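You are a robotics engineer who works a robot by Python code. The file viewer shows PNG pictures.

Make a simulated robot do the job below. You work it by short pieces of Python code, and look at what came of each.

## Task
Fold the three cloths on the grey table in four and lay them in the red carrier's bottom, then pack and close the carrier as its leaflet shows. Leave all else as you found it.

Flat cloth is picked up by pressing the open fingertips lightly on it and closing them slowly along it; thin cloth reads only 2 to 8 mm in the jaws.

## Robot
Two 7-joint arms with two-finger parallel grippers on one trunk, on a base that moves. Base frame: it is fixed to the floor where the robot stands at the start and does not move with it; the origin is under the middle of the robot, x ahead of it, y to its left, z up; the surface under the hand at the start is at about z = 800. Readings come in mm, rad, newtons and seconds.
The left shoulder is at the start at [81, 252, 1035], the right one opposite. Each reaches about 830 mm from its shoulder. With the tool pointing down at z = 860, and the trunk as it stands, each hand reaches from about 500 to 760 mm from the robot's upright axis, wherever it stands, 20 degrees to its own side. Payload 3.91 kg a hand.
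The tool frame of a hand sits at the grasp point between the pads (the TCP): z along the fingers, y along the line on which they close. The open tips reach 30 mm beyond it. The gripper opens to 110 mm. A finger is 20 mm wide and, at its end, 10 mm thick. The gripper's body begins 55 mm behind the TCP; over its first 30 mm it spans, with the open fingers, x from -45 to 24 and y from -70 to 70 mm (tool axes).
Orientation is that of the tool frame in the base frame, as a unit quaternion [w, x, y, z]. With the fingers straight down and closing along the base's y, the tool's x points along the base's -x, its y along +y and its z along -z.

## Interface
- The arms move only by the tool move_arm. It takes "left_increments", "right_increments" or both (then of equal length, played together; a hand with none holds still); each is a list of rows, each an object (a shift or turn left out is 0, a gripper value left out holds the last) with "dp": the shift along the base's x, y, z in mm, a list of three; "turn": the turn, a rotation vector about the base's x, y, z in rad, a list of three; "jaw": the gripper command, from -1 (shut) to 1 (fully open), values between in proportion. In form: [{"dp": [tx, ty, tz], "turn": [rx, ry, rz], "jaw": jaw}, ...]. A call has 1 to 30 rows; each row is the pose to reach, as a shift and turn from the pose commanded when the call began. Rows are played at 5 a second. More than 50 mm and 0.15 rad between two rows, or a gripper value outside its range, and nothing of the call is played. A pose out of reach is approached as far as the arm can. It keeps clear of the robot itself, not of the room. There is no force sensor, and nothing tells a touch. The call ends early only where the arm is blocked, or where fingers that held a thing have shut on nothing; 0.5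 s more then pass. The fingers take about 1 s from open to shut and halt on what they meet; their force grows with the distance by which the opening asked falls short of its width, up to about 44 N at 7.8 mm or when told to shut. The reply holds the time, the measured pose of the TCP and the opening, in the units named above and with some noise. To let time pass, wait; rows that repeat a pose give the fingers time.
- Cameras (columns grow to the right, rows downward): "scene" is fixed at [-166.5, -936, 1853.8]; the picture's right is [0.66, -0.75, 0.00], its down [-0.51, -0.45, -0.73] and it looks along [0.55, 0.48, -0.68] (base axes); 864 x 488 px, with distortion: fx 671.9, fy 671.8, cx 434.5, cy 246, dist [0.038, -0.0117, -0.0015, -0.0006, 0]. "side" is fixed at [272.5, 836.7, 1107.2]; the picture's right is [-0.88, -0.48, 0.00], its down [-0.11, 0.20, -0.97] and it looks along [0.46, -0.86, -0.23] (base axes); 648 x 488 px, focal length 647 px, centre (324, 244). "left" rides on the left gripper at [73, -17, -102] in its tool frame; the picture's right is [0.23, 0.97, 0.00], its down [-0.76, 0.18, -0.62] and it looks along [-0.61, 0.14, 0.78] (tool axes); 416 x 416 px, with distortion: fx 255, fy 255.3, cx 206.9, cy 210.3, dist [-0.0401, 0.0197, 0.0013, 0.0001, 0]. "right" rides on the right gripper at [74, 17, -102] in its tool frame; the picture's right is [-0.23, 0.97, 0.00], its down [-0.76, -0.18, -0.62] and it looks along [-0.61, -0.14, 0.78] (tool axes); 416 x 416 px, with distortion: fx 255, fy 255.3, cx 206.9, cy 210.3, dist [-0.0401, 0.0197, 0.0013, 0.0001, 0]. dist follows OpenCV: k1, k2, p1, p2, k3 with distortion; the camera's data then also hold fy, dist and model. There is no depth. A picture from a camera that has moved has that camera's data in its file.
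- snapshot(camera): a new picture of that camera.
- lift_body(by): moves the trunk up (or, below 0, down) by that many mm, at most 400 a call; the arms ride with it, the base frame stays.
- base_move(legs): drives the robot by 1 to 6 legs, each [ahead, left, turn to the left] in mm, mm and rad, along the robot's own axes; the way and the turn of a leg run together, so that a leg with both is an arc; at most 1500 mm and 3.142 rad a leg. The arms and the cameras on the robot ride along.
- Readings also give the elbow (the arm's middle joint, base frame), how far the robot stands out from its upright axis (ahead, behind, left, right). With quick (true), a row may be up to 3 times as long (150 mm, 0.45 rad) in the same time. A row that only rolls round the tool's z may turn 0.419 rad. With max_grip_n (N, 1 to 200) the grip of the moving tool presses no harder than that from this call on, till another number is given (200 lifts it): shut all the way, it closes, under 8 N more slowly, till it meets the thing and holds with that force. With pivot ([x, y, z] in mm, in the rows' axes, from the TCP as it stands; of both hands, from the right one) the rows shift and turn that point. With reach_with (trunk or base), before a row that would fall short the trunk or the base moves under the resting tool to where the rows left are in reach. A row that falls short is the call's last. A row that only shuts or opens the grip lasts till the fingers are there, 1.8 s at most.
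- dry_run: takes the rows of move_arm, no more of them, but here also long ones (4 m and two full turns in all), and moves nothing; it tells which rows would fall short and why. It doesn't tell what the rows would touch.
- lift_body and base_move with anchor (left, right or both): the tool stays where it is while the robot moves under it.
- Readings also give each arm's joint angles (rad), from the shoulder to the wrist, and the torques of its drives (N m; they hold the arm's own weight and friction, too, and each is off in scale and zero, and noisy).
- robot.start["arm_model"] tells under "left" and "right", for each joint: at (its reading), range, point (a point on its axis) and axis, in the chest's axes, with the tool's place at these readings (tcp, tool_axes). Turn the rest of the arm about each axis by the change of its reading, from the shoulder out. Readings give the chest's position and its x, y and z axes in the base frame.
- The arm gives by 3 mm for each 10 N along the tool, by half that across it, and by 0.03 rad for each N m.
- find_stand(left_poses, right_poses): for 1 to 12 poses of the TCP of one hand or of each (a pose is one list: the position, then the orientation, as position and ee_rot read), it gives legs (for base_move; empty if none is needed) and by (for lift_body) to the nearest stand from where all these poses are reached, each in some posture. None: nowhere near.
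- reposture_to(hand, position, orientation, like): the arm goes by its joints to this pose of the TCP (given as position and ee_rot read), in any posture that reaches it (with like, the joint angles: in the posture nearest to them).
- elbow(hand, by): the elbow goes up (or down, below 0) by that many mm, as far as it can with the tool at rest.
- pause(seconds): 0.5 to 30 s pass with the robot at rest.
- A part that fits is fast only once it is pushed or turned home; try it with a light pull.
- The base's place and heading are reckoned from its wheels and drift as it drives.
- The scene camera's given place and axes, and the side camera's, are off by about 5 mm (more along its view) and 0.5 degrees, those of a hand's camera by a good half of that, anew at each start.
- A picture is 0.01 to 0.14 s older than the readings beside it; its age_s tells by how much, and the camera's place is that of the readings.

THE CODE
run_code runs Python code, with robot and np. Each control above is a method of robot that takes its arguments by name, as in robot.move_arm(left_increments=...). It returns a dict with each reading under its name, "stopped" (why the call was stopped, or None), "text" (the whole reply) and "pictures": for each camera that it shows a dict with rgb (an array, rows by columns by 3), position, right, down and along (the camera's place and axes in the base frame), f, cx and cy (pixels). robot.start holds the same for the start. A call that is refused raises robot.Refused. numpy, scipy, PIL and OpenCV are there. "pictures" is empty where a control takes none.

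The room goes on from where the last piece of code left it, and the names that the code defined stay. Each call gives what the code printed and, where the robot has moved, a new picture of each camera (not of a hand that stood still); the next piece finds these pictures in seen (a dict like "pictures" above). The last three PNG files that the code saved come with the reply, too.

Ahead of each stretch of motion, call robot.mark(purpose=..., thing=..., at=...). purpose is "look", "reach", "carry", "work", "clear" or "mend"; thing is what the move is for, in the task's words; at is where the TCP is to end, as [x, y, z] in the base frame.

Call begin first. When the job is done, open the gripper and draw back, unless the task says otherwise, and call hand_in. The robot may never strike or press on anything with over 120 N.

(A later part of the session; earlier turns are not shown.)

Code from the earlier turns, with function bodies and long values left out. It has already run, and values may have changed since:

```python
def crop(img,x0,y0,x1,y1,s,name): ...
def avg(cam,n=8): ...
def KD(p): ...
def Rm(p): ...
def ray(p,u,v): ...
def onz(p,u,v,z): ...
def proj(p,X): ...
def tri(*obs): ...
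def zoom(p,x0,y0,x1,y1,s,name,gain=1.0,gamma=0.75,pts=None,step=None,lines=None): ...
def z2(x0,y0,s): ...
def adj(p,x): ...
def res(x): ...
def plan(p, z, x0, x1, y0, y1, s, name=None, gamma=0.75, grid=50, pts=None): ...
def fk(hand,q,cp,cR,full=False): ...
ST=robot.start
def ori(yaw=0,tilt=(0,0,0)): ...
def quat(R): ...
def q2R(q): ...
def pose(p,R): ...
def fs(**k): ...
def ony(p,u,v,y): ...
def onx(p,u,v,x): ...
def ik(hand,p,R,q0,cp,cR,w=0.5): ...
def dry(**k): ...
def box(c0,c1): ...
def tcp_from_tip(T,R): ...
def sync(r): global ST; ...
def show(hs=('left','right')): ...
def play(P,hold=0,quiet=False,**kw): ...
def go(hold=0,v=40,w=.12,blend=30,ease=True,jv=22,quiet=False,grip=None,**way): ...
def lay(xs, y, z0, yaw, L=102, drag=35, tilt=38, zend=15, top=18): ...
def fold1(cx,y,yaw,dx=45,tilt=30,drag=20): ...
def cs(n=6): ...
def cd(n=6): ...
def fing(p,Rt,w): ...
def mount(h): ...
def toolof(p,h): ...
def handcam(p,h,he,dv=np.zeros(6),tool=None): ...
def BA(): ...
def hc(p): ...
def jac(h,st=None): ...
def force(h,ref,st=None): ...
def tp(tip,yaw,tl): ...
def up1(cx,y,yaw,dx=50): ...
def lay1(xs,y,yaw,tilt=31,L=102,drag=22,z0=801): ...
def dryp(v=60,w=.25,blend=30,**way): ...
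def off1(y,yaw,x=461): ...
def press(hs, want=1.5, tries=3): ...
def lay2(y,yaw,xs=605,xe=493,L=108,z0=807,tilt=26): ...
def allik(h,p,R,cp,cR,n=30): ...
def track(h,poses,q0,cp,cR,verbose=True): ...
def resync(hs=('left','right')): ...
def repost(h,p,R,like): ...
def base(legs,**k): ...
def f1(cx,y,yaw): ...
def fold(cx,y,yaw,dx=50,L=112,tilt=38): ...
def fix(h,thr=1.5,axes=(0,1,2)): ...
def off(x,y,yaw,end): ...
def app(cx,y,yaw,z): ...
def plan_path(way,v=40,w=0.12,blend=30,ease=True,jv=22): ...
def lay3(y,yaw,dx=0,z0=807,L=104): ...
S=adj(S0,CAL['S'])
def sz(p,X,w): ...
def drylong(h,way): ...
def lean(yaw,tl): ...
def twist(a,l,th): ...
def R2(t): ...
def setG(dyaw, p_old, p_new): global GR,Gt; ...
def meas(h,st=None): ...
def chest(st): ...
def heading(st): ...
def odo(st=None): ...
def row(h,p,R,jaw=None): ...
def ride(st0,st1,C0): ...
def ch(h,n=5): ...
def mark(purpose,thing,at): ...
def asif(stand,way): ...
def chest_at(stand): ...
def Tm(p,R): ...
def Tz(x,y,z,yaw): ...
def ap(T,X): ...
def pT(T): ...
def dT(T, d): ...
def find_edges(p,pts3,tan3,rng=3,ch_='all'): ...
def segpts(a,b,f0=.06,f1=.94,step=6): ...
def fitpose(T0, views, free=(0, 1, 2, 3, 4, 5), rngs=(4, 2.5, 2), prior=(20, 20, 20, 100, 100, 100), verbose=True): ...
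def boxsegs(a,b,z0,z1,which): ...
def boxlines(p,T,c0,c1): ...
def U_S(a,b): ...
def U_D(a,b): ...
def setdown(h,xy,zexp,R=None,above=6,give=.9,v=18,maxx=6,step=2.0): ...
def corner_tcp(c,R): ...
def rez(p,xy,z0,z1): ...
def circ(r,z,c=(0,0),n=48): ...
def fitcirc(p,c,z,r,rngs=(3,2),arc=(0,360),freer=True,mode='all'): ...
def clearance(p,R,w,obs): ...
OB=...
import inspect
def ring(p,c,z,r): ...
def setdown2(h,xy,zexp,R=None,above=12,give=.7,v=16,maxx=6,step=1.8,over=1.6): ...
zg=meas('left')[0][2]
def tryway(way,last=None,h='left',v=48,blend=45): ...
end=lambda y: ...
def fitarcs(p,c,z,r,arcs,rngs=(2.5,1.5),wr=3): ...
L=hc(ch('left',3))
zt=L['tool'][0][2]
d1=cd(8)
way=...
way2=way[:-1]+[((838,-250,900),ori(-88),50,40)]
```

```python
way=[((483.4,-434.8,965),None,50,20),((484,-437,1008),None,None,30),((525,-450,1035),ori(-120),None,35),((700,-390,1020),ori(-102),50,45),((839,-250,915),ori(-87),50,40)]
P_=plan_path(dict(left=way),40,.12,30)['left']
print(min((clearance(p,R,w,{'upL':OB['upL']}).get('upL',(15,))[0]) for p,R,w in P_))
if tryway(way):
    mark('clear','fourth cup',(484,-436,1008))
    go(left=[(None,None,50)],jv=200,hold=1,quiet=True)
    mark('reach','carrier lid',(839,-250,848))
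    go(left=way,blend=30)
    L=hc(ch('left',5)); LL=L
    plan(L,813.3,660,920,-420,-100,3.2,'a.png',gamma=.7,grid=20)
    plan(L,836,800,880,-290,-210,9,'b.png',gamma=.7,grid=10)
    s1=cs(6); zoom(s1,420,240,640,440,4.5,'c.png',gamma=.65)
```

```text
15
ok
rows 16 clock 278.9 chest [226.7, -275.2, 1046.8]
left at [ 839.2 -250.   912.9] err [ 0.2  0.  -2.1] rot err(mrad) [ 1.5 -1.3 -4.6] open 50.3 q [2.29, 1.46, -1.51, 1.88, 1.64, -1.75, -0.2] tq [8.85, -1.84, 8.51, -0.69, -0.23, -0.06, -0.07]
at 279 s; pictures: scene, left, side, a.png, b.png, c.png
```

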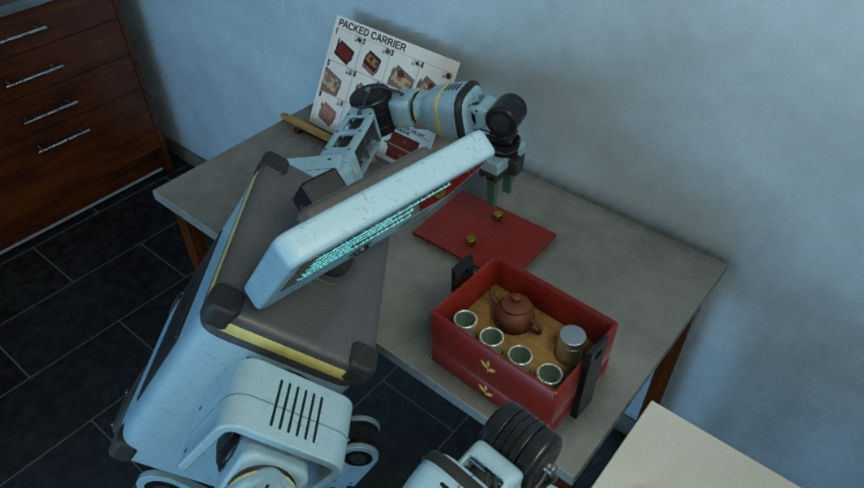

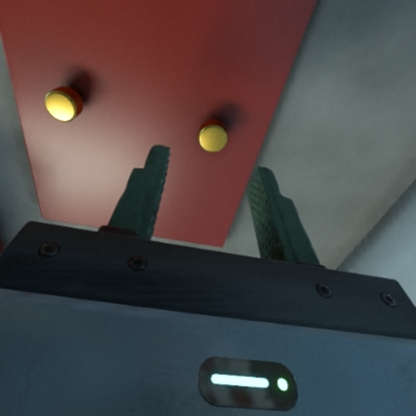

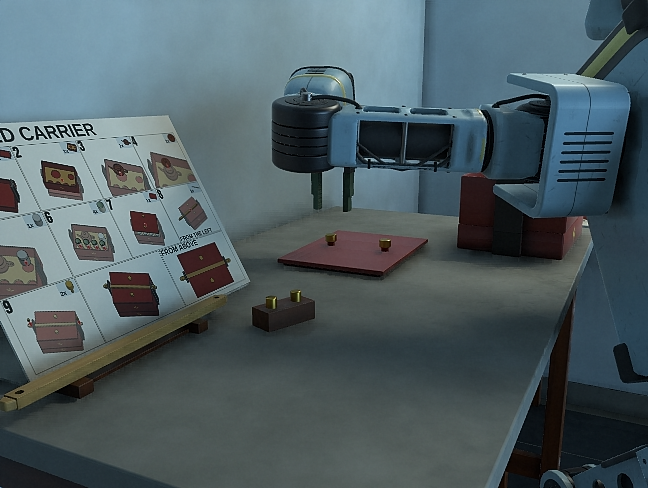

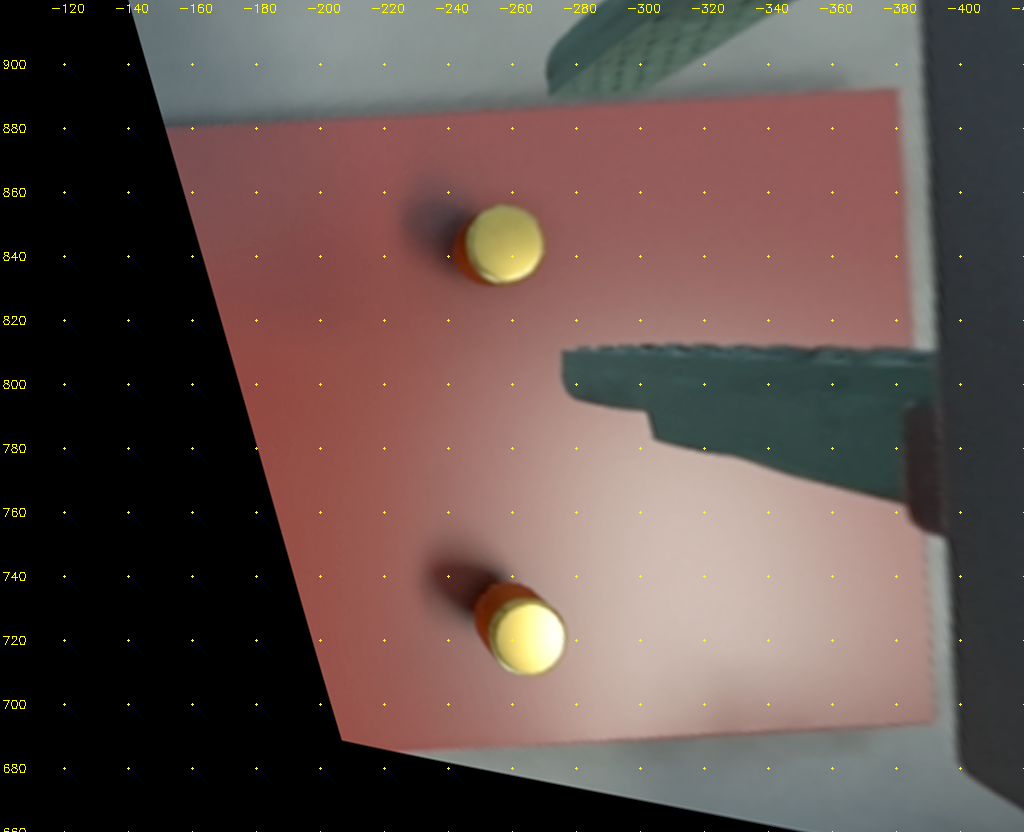

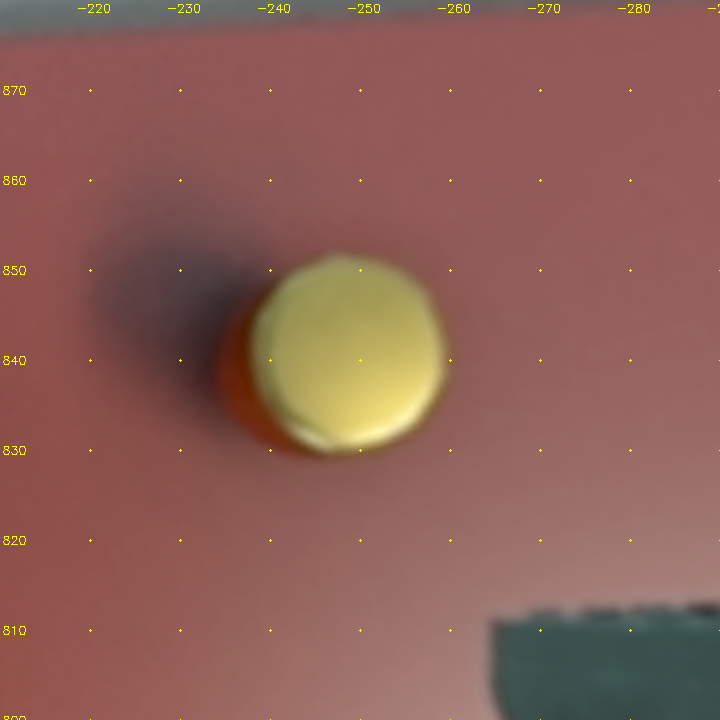

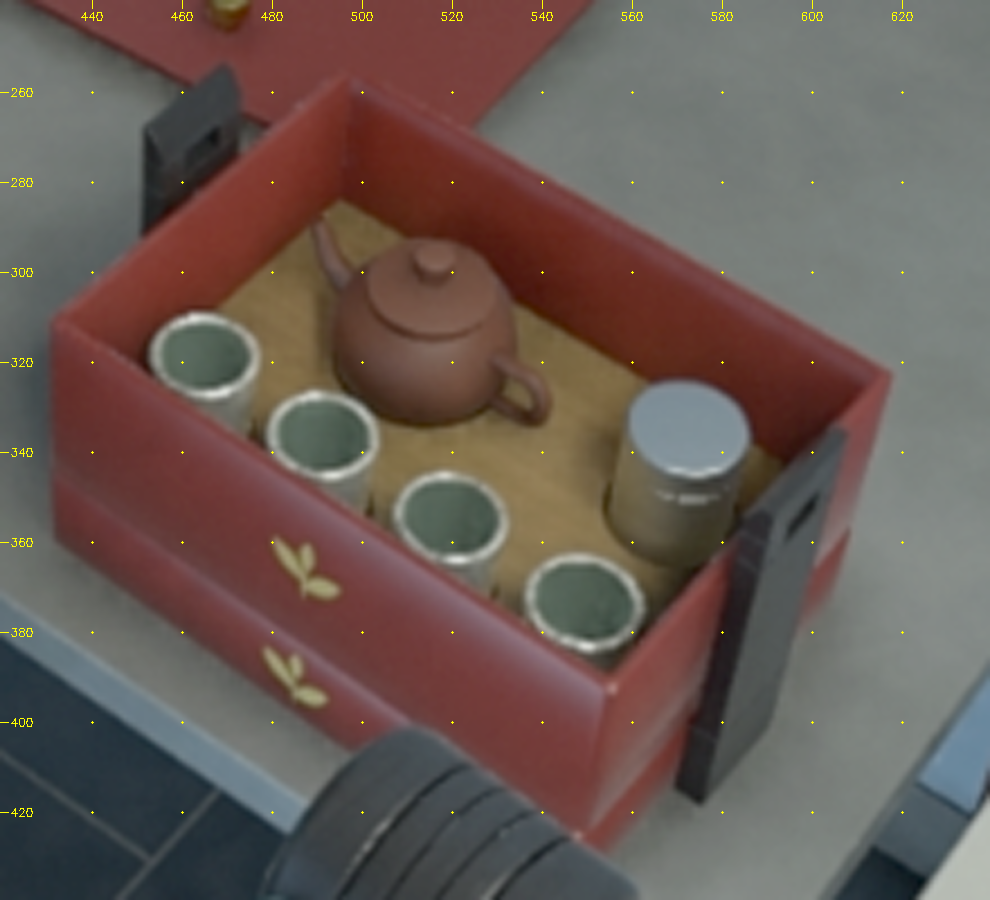

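```python
SC=s1
print(fitcirc(L,(840.8,-248.8),835.5,10.9,rngs=(1.5,1.2)))
TL=fitpose(Tz(785.5,-252,813.3,3),[(L,boxsegs(99.2,134,-7,0,[('tf',.18,.95),('tn',.45,.95),('tr',.05,.45),('tr',.7,.95)]),'all')],free=(0,1,5))
go(left=[((840.8,-248.8,880),None,46),((840.8,-248.8,848.5),None,42)],v=24,quiet=True)
go(left=[(None,None,0)],jv=200,grip=200,hold=2)
L=hc(ch('left',4)); LG=L; STg=ST
TL2=fitpose(TL,[(L,boxsegs(99.2,134,-7,0,[('tf',.3,.5),('tn',.5,.7)]),'all')],free=(0,5))
zoom(L,0,0,416,300,2.6,'a.png',lines=boxlines(L,TL2,(-99.2,-134,-7),(99.2,134,0))+[ring(L,(840.8,-248.8),835.5,10.9)])
```

```text
(array([ 840.8, -248.7]), 10.62, 60, 0.09)
fit ([786.3, -252.9, 813.3], [0.0, 0.0, 3.29]) shift [ 0.8 -0.9  0.   0.   0.   5. ] edge residuals [(34, -0.03), (22, 0.04), (11, -0.31), (8, 0.12)]
rows 3 clock 281.1 chest [226.8, -275.0, 1046.8]
left at [ 841.  -248.2  846.3] err [ 0.2  0.6 -2.2] rot err(mrad) [-1.6  4.2 -4.6] open 21.1 q [2.16, 1.48, -1.57, 1.89, 1.57, -1.57, -0.22] tq [8.02, 0.06, 8.46, -0.75, -0.1, -0.04, -0.05]
fit ([786.2, -252.9, 813.3], [0.0, 0.0, 3.39]) shift [-0.1  0.   0.   0.   0.   1.8] edge residuals [(8, 0.03)]
at 281 s; pictures: scene, left, side, a.png
```

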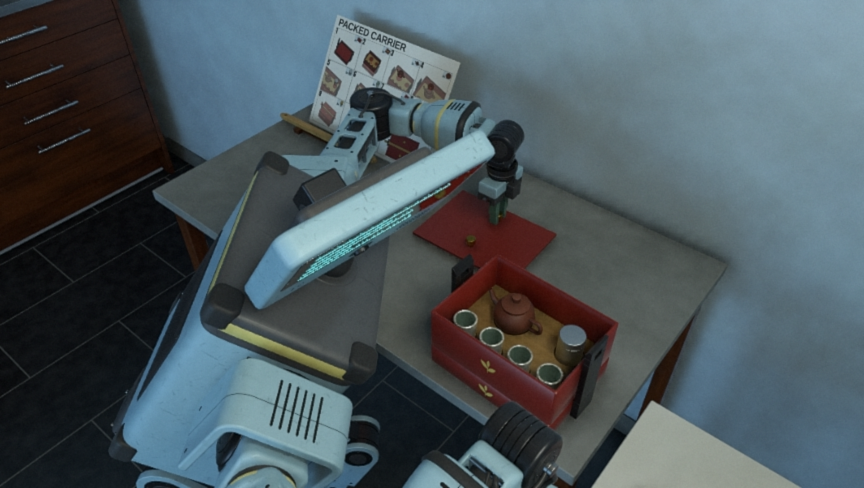

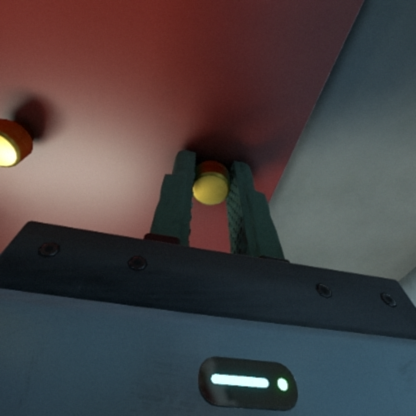

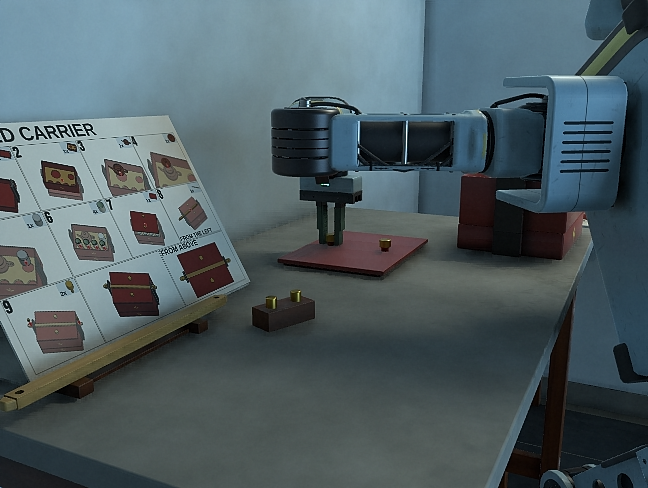

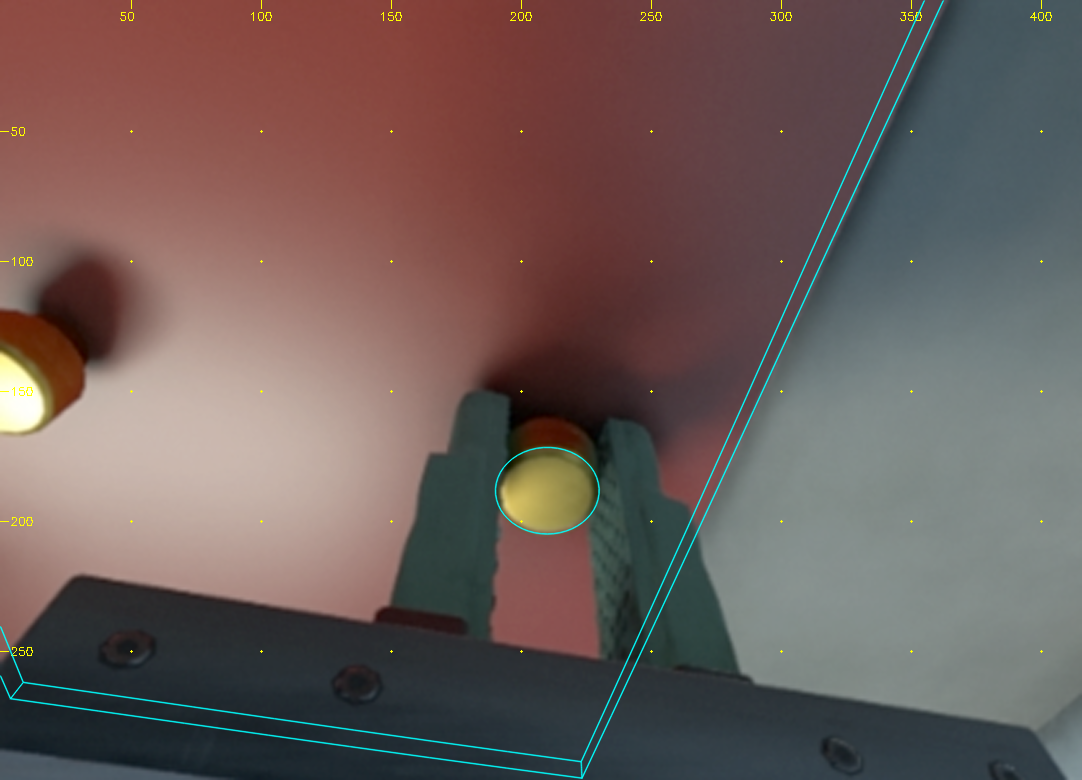

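```python
TG=np.linalg.inv(Tm(*LG['tool']))@TL
mark('carry','carrier lid',(587,-526,986))
go(left=[((840.8,-251,875),None,None,12),((832,-310,950),ori(-89),None,30)],blend=15)
L=hc(ch('left',4)); d1=cd(5); s1=cs(5)
T0=Tm(*L['tool'])@TG; print(pT(T0))
zoom(L,0,0,416,300,2.6,'a.png',lines=boxlines(L,T0,(-99.2,-134,-7),(99.2,134,0)))
zoom(d1,260,130,480,280,4.5,'b.png',gamma=.6,lines=boxlines(d1,T0,(-99.2,-134,-7),(99.2,134,0)))
zoom(s1,400,130,620,290,4.5,'c.png',gamma=.6,lines=boxlines(s1,T0,(-99.2,-134,-7),(99.2,134,0)))
print(force('left',STg))
```

```text
rows 7 clock 283.0 chest [226.9, -274.9, 1047.2]
left at [ 832.5 -309.7  947.9] err [ 0.5  0.3 -2.1] rot err(mrad) [-4.2 -1.5 -0.8] open 21.1 q [2.35, 1.28, -1.5, 1.78, 1.68, -1.8, -0.14] tq [11.77, -1.91, 9.93, -1.29, -0.03, 0.1, -0.13]
([777.8, -312.9, 914.5], [-0.19, -0.34, 1.53])
(array([-0.7,  3.7, -6.6]), -7.7)
at 283 s; pictures: scene, left, side, a.png, b.png, c.png
```

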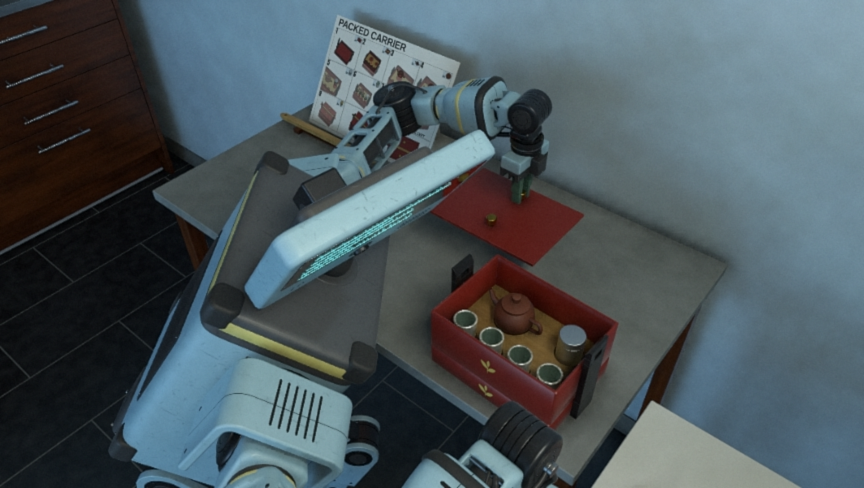

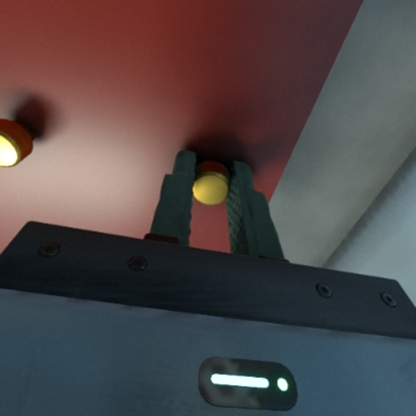

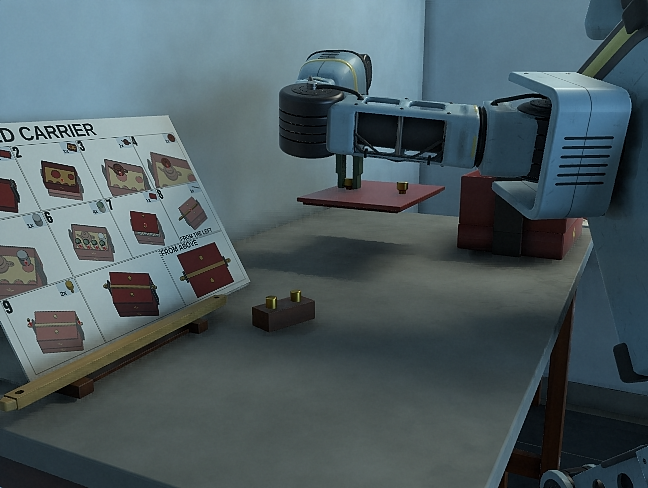

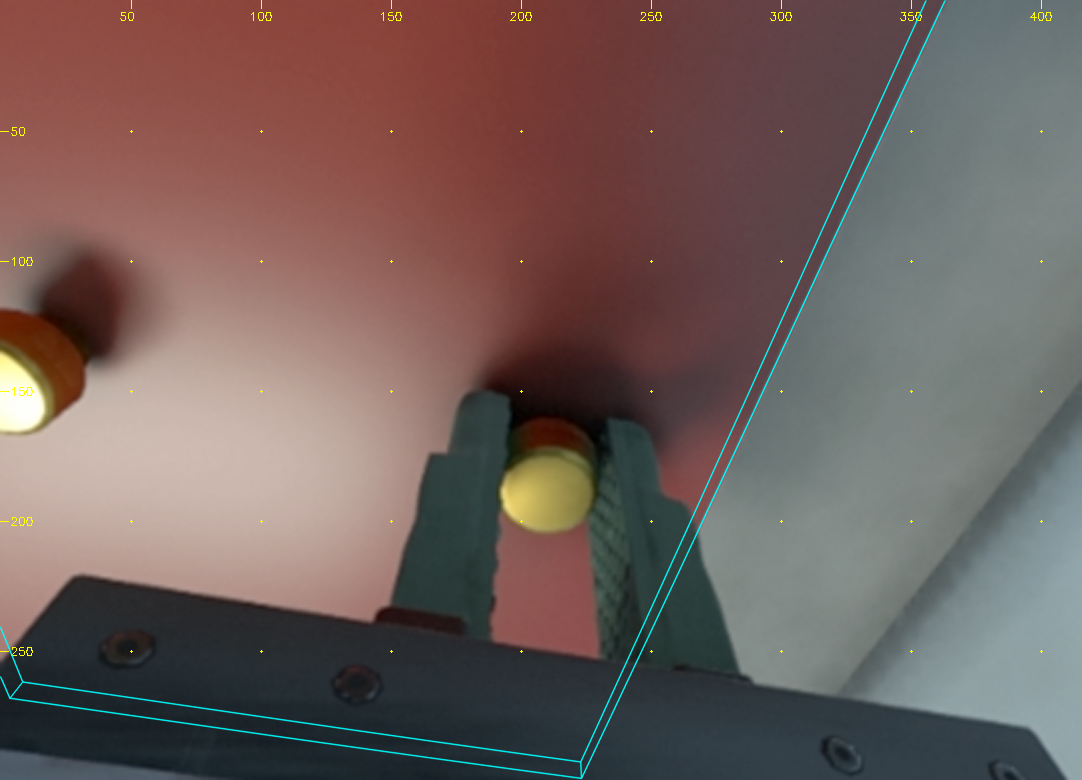

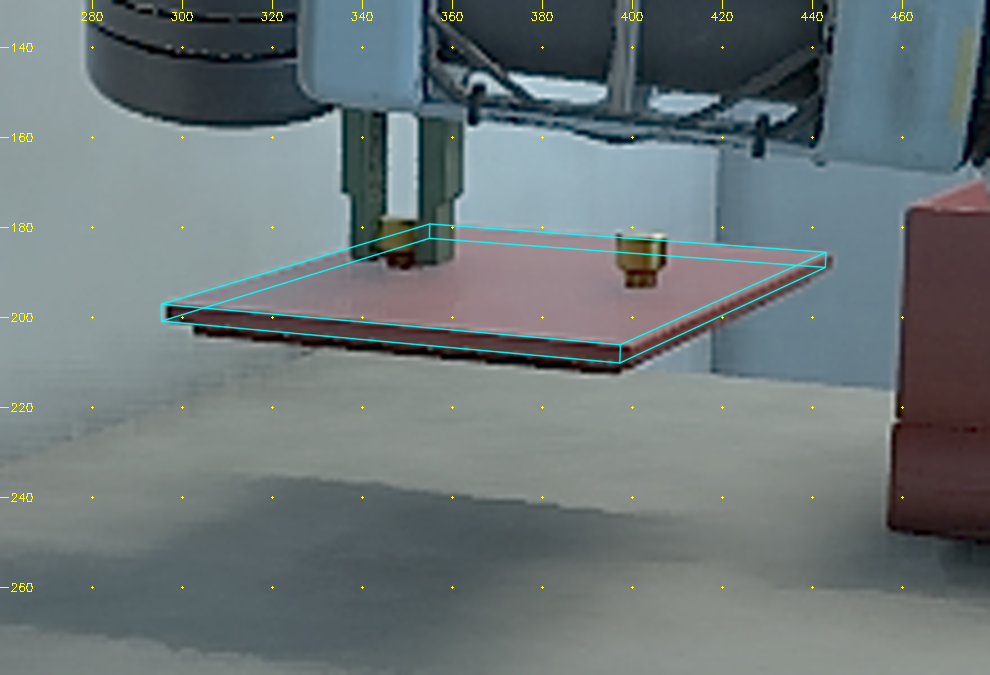

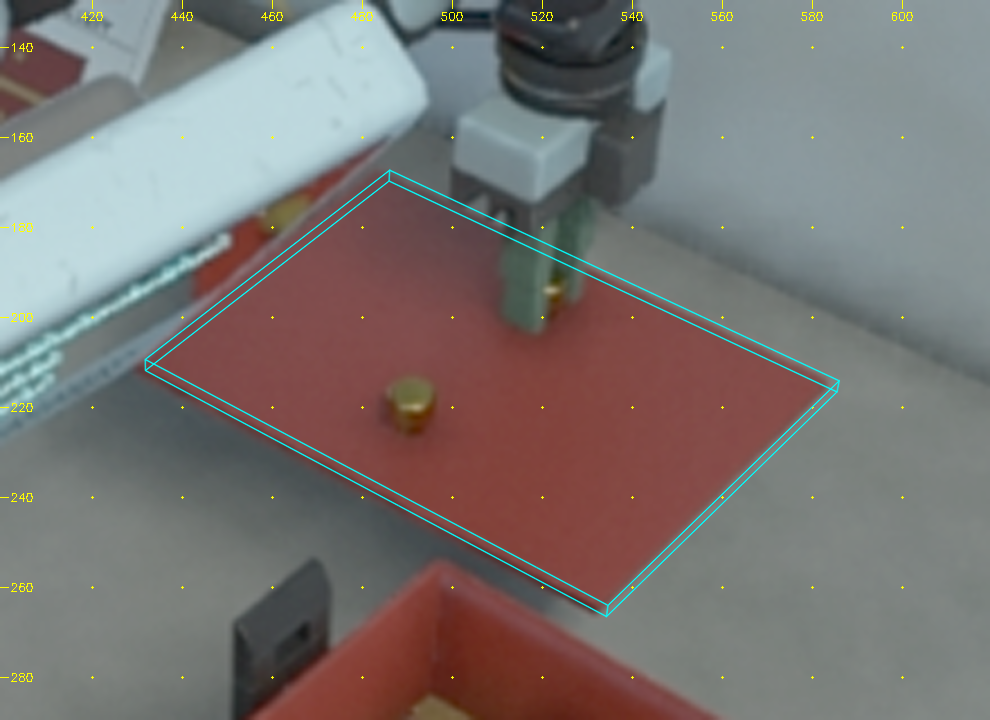

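```python
way=[((790,-450,1056),ori(-90.5),None,32),((587.5,-526,1058),ori(-90.5),None,32),((587.5,-526,1038),None,None,12)]
P_=plan_path(dict(left=way),40,.12,30)['left']; print([tuple(np.round(p[0]).astype(int).tolist()) for p in P_])
if tryway(way,((587.5,-526,985),None),blend=30):
    go(left=way,blend=30)
    L=hc(ch('left',5)); d1=cd(5); s1=cs(8)
    T0=Tm(*L['tool'])@TG; print(pT(T0))
    TT=Tz(531.5,-527.4,944.4,-.2)
    zoom(L,0,0,416,300,2.6,'a.png',lines=boxlines(L,T0,(-99.2,-134,-7),(99.2,134,0))+boxlines(L,TT,(-99.5,-134,-95),(99.5,134,0)))
    zoom(s1,410,200,650,440,4.5,'c.png',gamma=.6,lines=boxlines(s1,T0,(-99.2,-134,-7),(99.2,134,0))+boxlines(s1,TT,(-99.5,-134,-95),(99.5,134,0)))
```

```text
[(829, -322, 959), (822, -345, 976), (815, -368, 994), (808, -391, 1012), (801, -415, 1029), (792, -437, 1046), (775, -454, 1055), (748, -466, 1056), (720, -476, 1057), (692, -487, 1057), (664, -497, 1057), (636, -508, 1058), (608, -518, 1058), (590, -525, 1054), (588, -526, 1044), (588, -526, 1038)]
ok
rows 16 clock 287.2 chest [226.8, -275.1, 1047.2]
left at [ 587.3 -526.3 1036.4] err [-0.2 -0.3 -1.6] rot err(mrad) [ 2.7  5.7 -0.1] open 21.1 q [2.53, 0.49, -1.49, 1.67, 1.94, -1.78, 0.54] tq [18.1, -0.03, 9.69, -3.11, 0.08, 0.1, -0.1]
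([532.4, -528.1, 1003.8], [0.11, 0.09, 0.18])
at 287 s; pictures: scene, left, side, a.png, c.png
```

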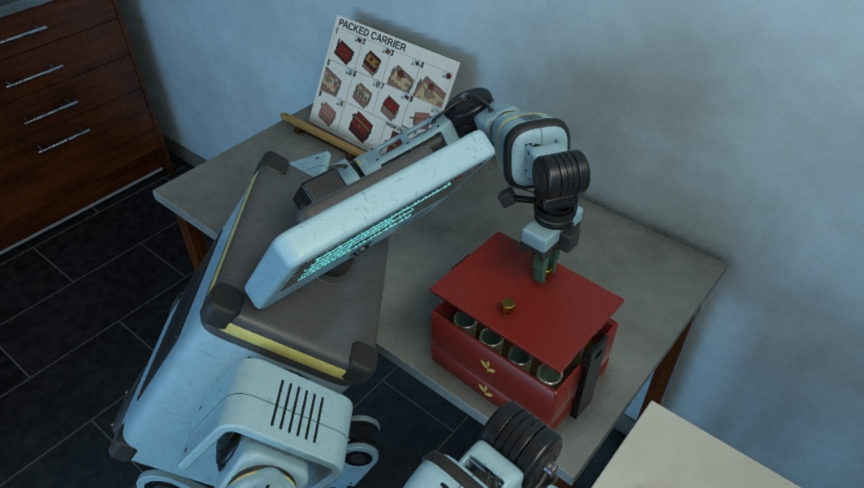

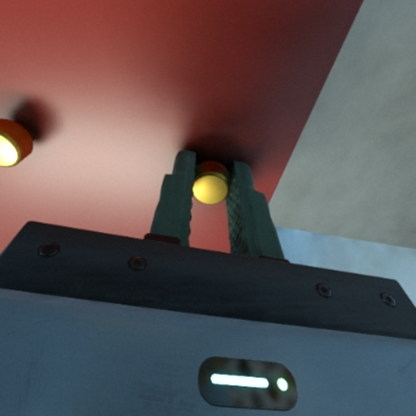

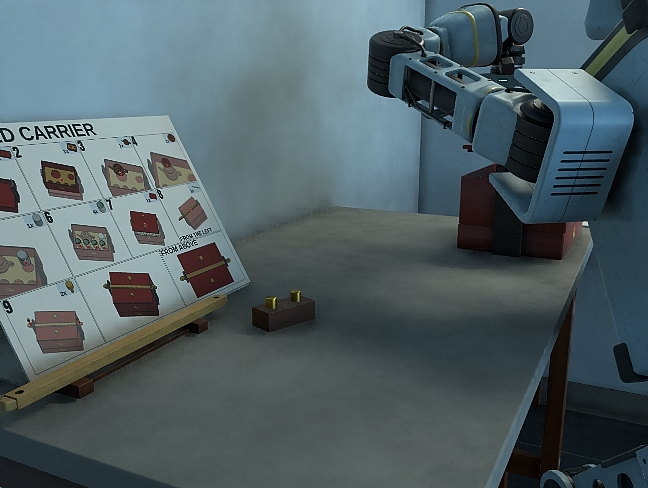

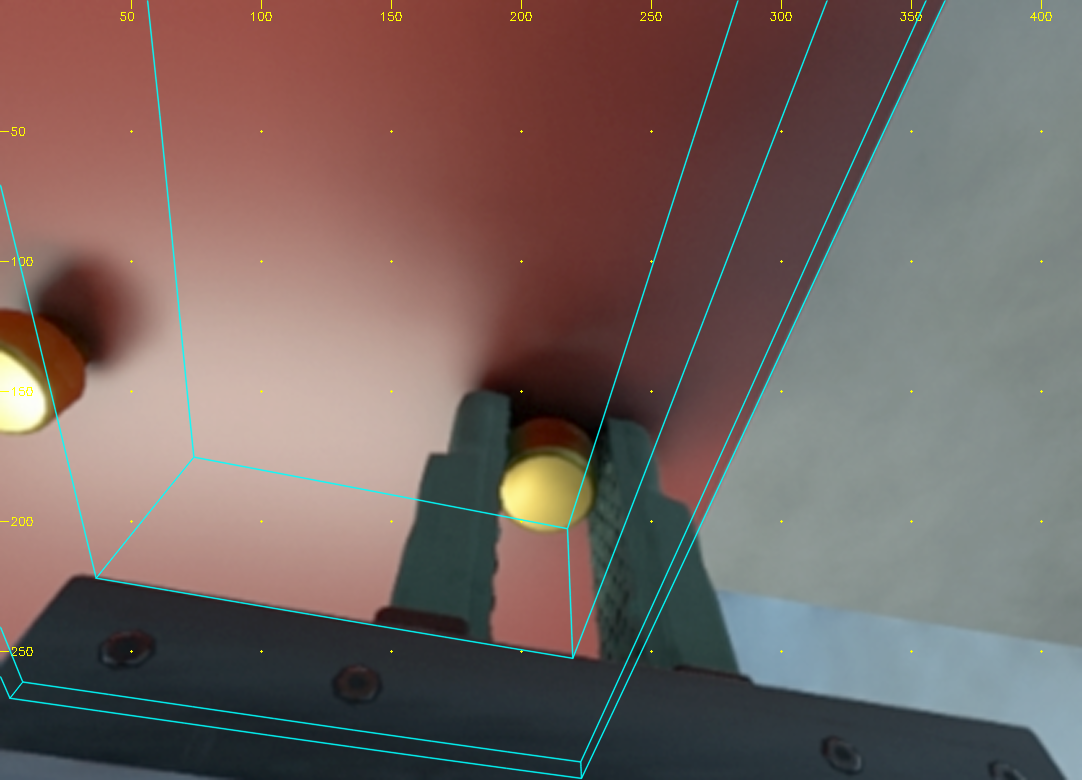

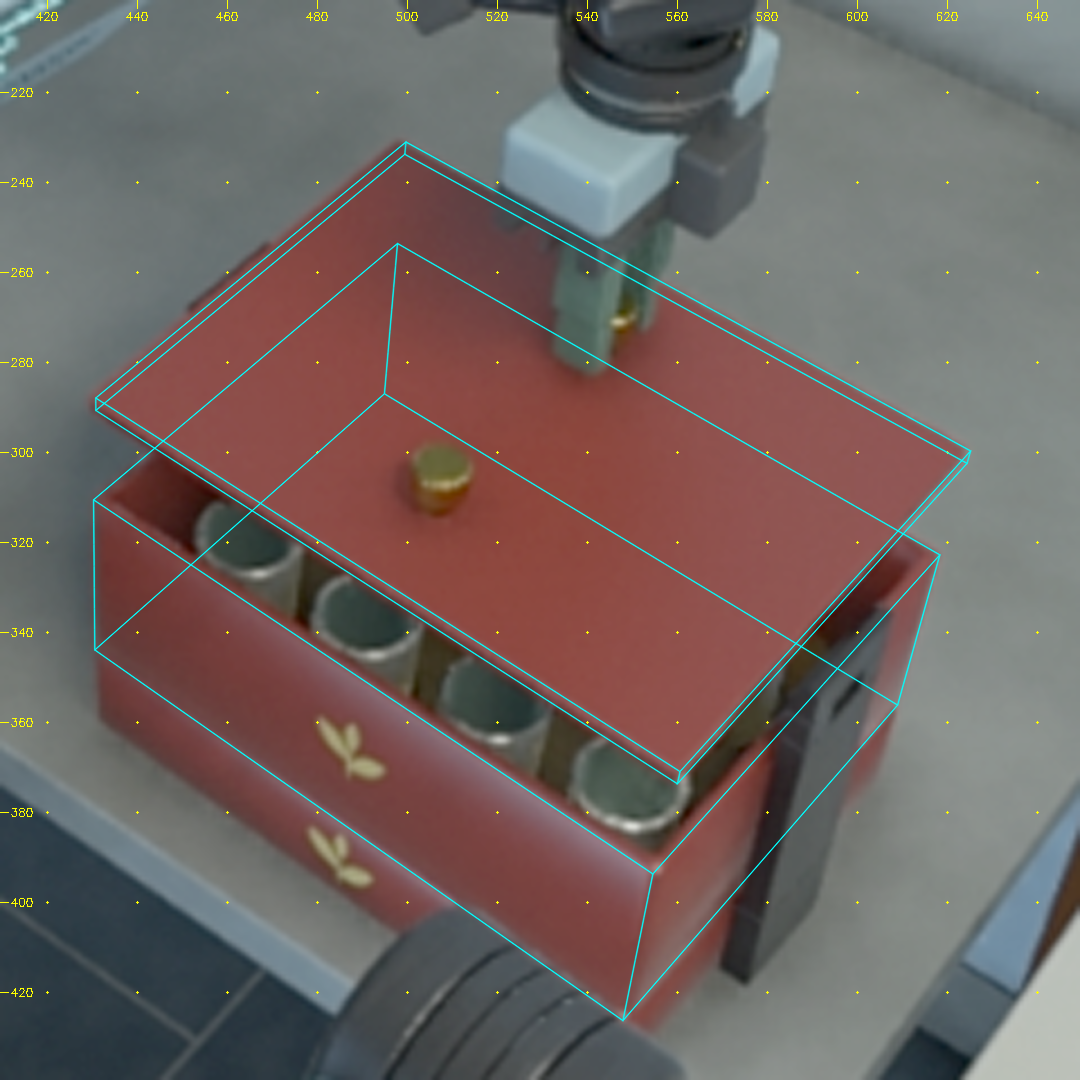

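```python
lidseg=boxsegs(99.2,134,-7,0,[('tf',.03,.17),('tf',.5,.97),('tl',.03,.25),('tl',.62,.97),('br',.72,.97),('bn',.02,.08)])
def fitlid(s1,T0,free=(0,1,5),extra=[]):
    return fitpose(T0,[(s1,lidseg+extra,'red')],free=free,rngs=(2.5,2))
A=fitlid(s1,T0)
A2=fitlid(s1,T0,extra=boxsegs(99.2,134,-7,0,[('bn',.1,.97),('br',.03,.3)]))
TTf=fitpose(TT,[(SC,boxsegs(99.5,134,-95,0,[('tf',.25,.97),('tl',.03,.25),('vnl',.05,.95),('vfr',.05,.95)]),'red')],free=(0,1,5),rngs=(2.5,2))
TTf2=fitpose(TT,[(SC,boxsegs(99.5,134,-95,0,[('tf',.25,.97),('tl',.03,.25),('vnl',.05,.95),('vfr',.05,.95),('tn',.15,.9)]),'red')],free=(0,1,5),rngs=(2.5,2))
zoom(s1,420,220,640,400,5,'c.png',gamma=.6,lines=boxlines(s1,A2,(-99.2,-134,-7),(99.2,134,0)))
zoom(SC,420,240,640,420,5,'b.png',gamma=.6,lines=boxlines(SC,TTf2,(-99.5,-134,-95),(99.5,134,0)))
```

```text
fit ([531.7, -526.0, 1003.8], [0.11, 0.09, 0.54]) shift [-0.7  2.1  0.   0.   0.   6.3] edge residuals [(6, -0.15), (20, 0.02), (7, 0.03), (11, 0.03), (8, -0.12), (3, -0.02)]
fit ([531.0, -526.0, 1003.8], [0.11, 0.09, 0.46]) shift [-1.4  2.1  0.   0.   0.   4.9] edge residuals [(6, 0.05), (20, 0.31), (7, -0.0), (11, 0.04), (7, -0.08), (3, 0.2), (36, -0.44), (7, -0.34)]
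fit ([530.9, -527.5, 944.4], [0.0, 0.0, 0.33]) shift [-0.6 -0.1  0.   0.   0.   9.2] edge residuals [(32, -0.05), (7, -0.02), (14, -0.78), (14, 0.18)]
fit ([531.0, -527.5, 944.4], [0.0, 0.0, 0.33]) shift [-0.5 -0.1  0.   0.   0.   9.2] edge residuals [(32, -0.07), (7, -0.01), (14, -0.79), (14, 0.17), (7, 0.11)]
at 287 s; pictures: c.png, b.png
```

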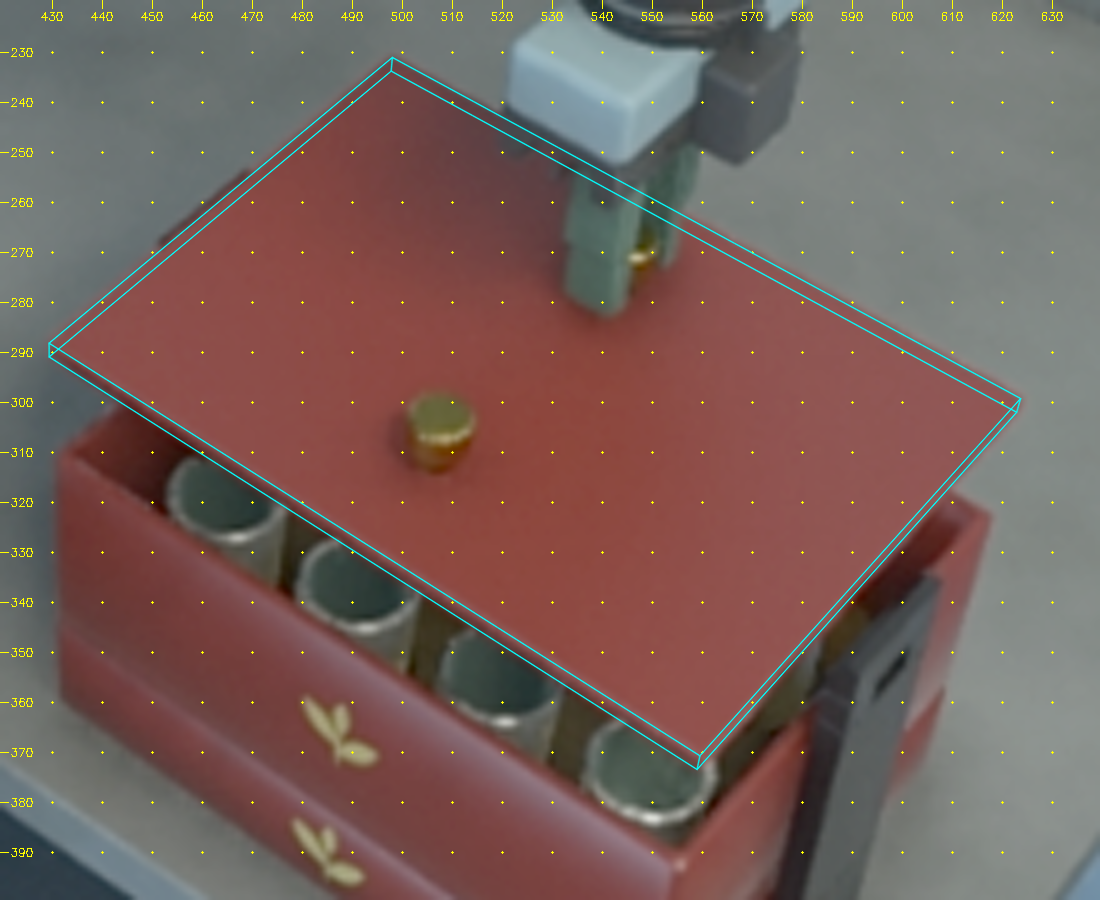

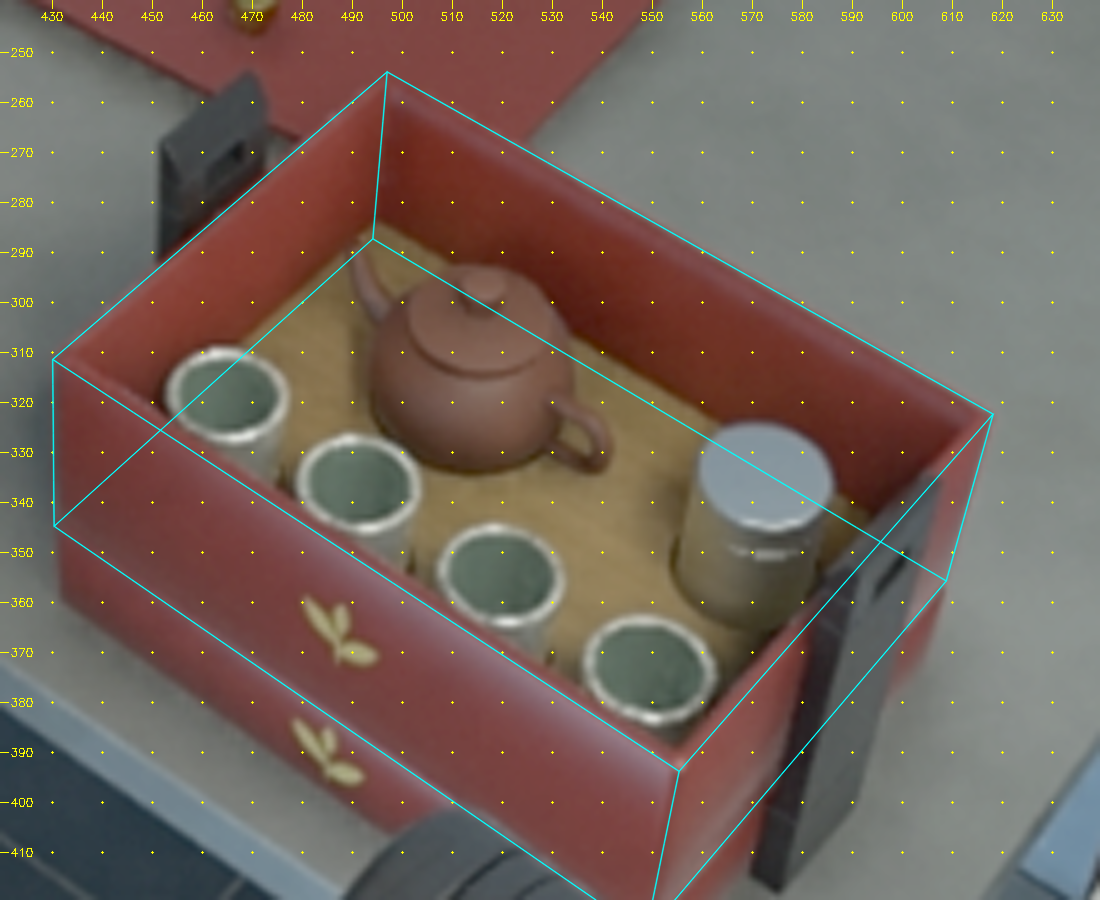

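```python
STa=ST
go(left=[((587.3,-527.1,1028),ori(-90.7),None,8),((587.3,-527.1,994.5),None,None,7)],blend=5)
print(force('left',STa))
L=hc(ch('left',5)); s1=cs(8)
T0=Tm(*L['tool'])@TG; print(pT(T0))
A=fitpose(T0,[(s1,boxsegs(99.2,134,-7,0,[('tf',.03,.17),('tf',.55,.97),('tl',.03,.25),('tl',.68,.85)]),'red')],free=(0,1,5),rngs=(2.5,2))
zoom(s1,420,230,640,410,5,'c.png',gamma=.6)
zoom(L,0,0,416,300,2.6,'a.png',lines=boxlines(L,T0,(-99.2,-134,-7),(99.2,134,0)))
```

```text
rows 8 clock 289.1 chest [227.2, -275.3, 1046.7]
left at [ 587.1 -527.   992.4] err [-0.2  0.1 -2.1] rot err(mrad) [ 0.  -2.8 -5.1] open 21.1 q [2.48, 0.51, -1.54, 1.74, 1.88, -1.71, 0.56] tq [17.51, 0.38, 9.72, -2.85, 0.01, 0.19, -0.06]
(array([-0.3, -0.6,  0.8]), 0.8)
([532.3, -528.3, 959.2], [0.08, -0.31, -0.37])
fit ([531.7, -525.6, 959.2], [0.08, -0.31, 0.01]) shift [-0.6  2.7  0.   0.   0.   6.7] edge residuals [(6, -0.06), (18, 0.02), (7, 0.03), (5, -0.05)]
at 289 s; pictures: scene, left, side, c.png, a.png
```

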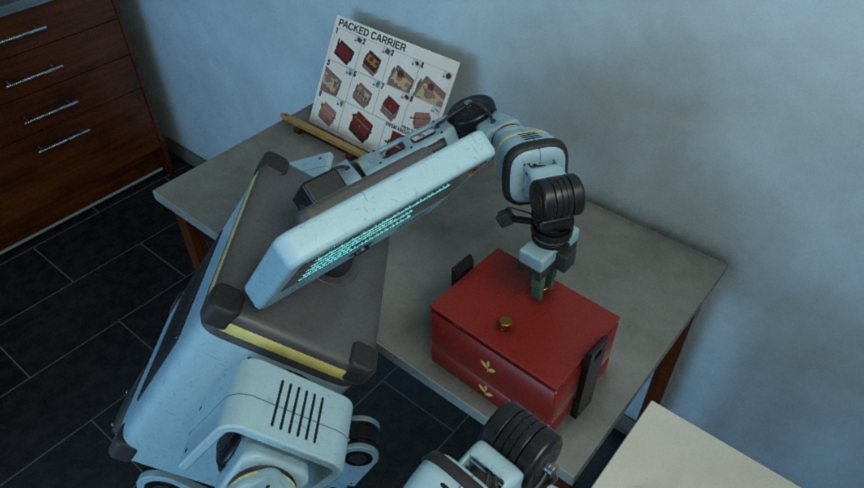

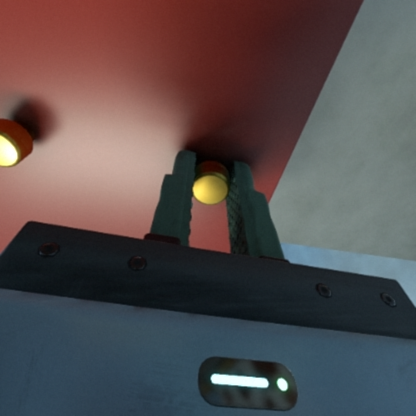

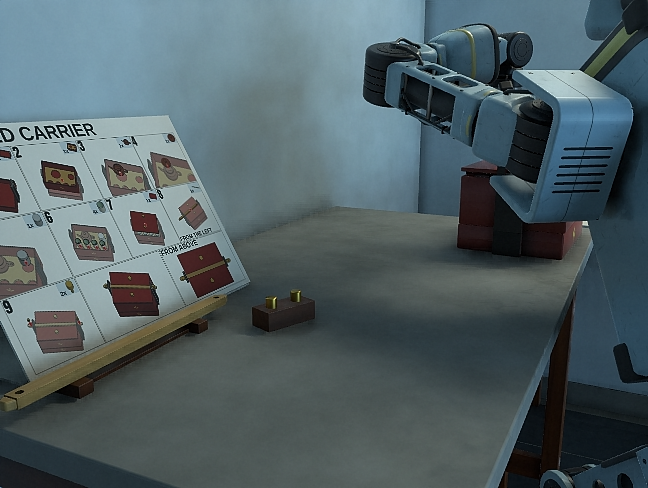

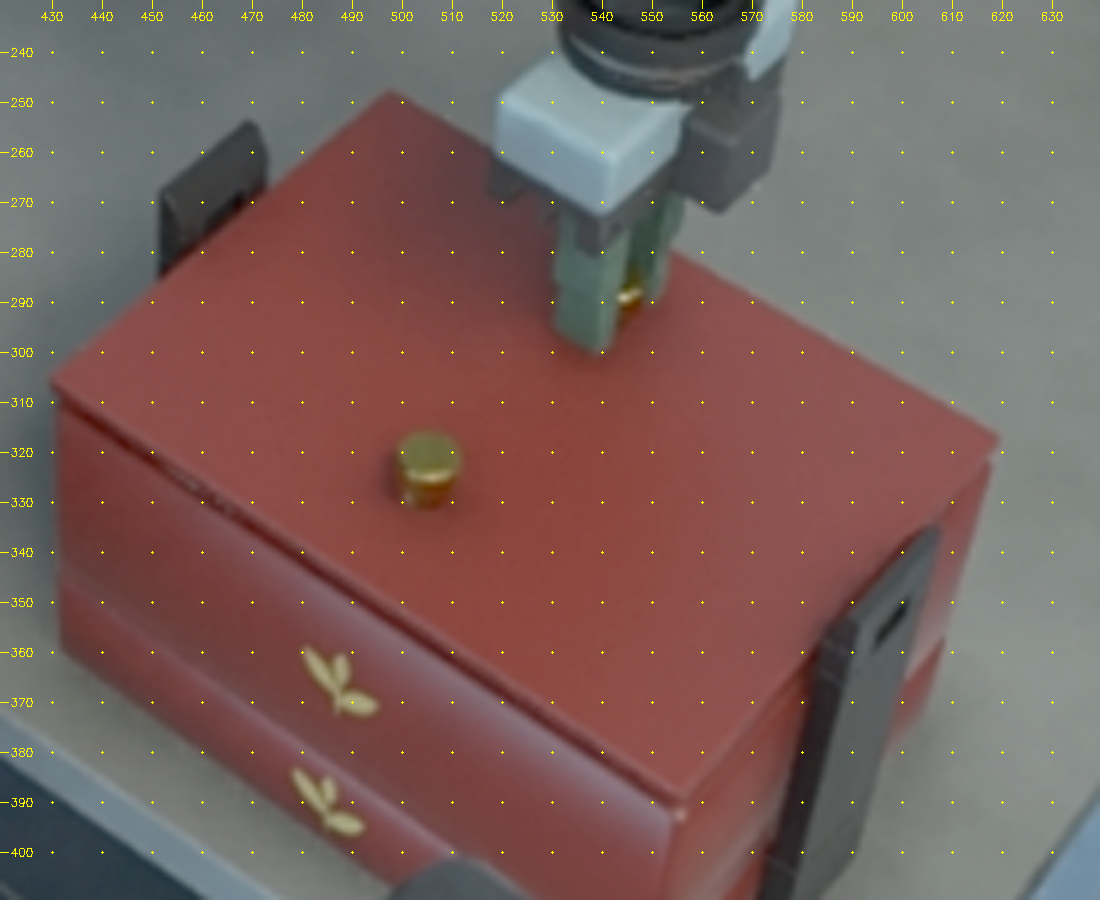

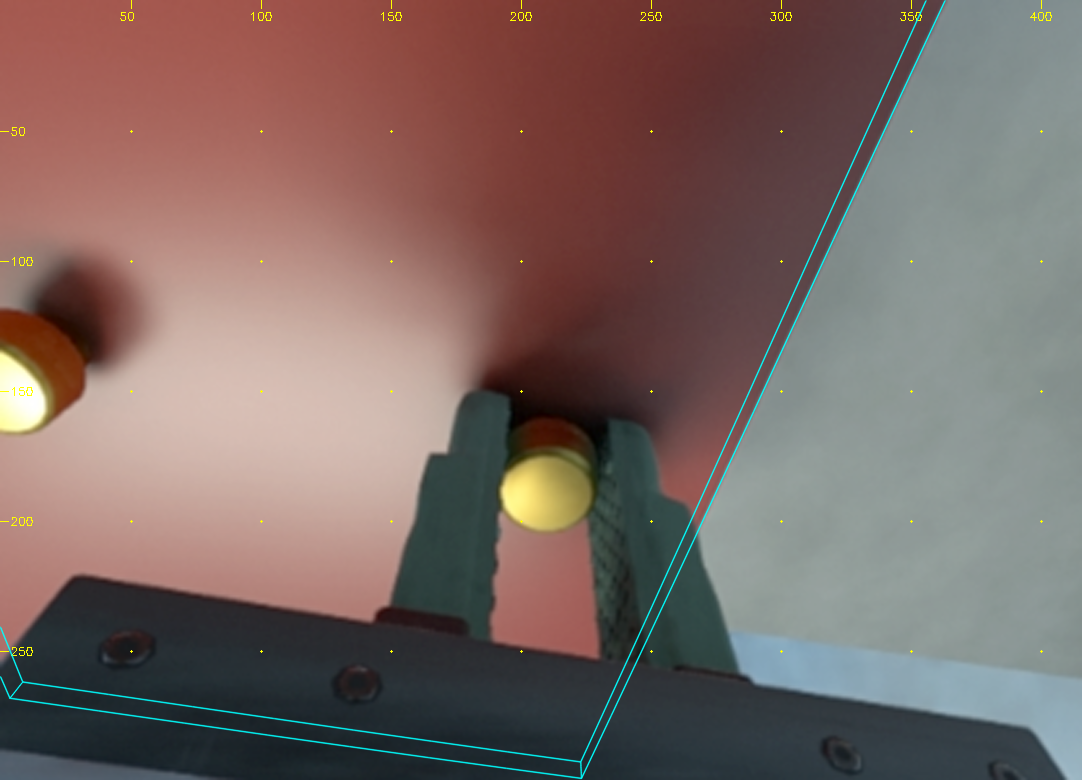

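```python
d1=cd(6); zoom(d1,445,150,525,230,11,'b.png',gamma=.55)
STb=ST
dz=setdown2('left',(587.0,-527.5),984.4,above=4,v=4,give=1.0,over=1.8)
print(force('left',STb))
s1=cs(8); d2=cd(6)
zoom(s1,420,230,640,410,5,'c.png',gamma=.6); zoom(d2,445,150,525,230,11,'a.png',gamma=.55)
```

```text
z 985.3 err [-0.2  0.4  0.6] e0 -2.1
left at [ 586.8 -527.1  985.3] err [-0.2  0.4  0.6] rot err(mrad) [ 1.3  7.1 -5.1] open 21.1 q [2.46, 0.52, -1.54, 1.75, 1.87, -1.7, 0.56] tq [15.68, 0.07, 8.59, -2.66, -0.14, 0.12, -0.15]
(array([-0. ,  0.7,  4.2]), 4.1)
at 290 s; pictures: scene, left, side, b.png, c.png, a.png
```

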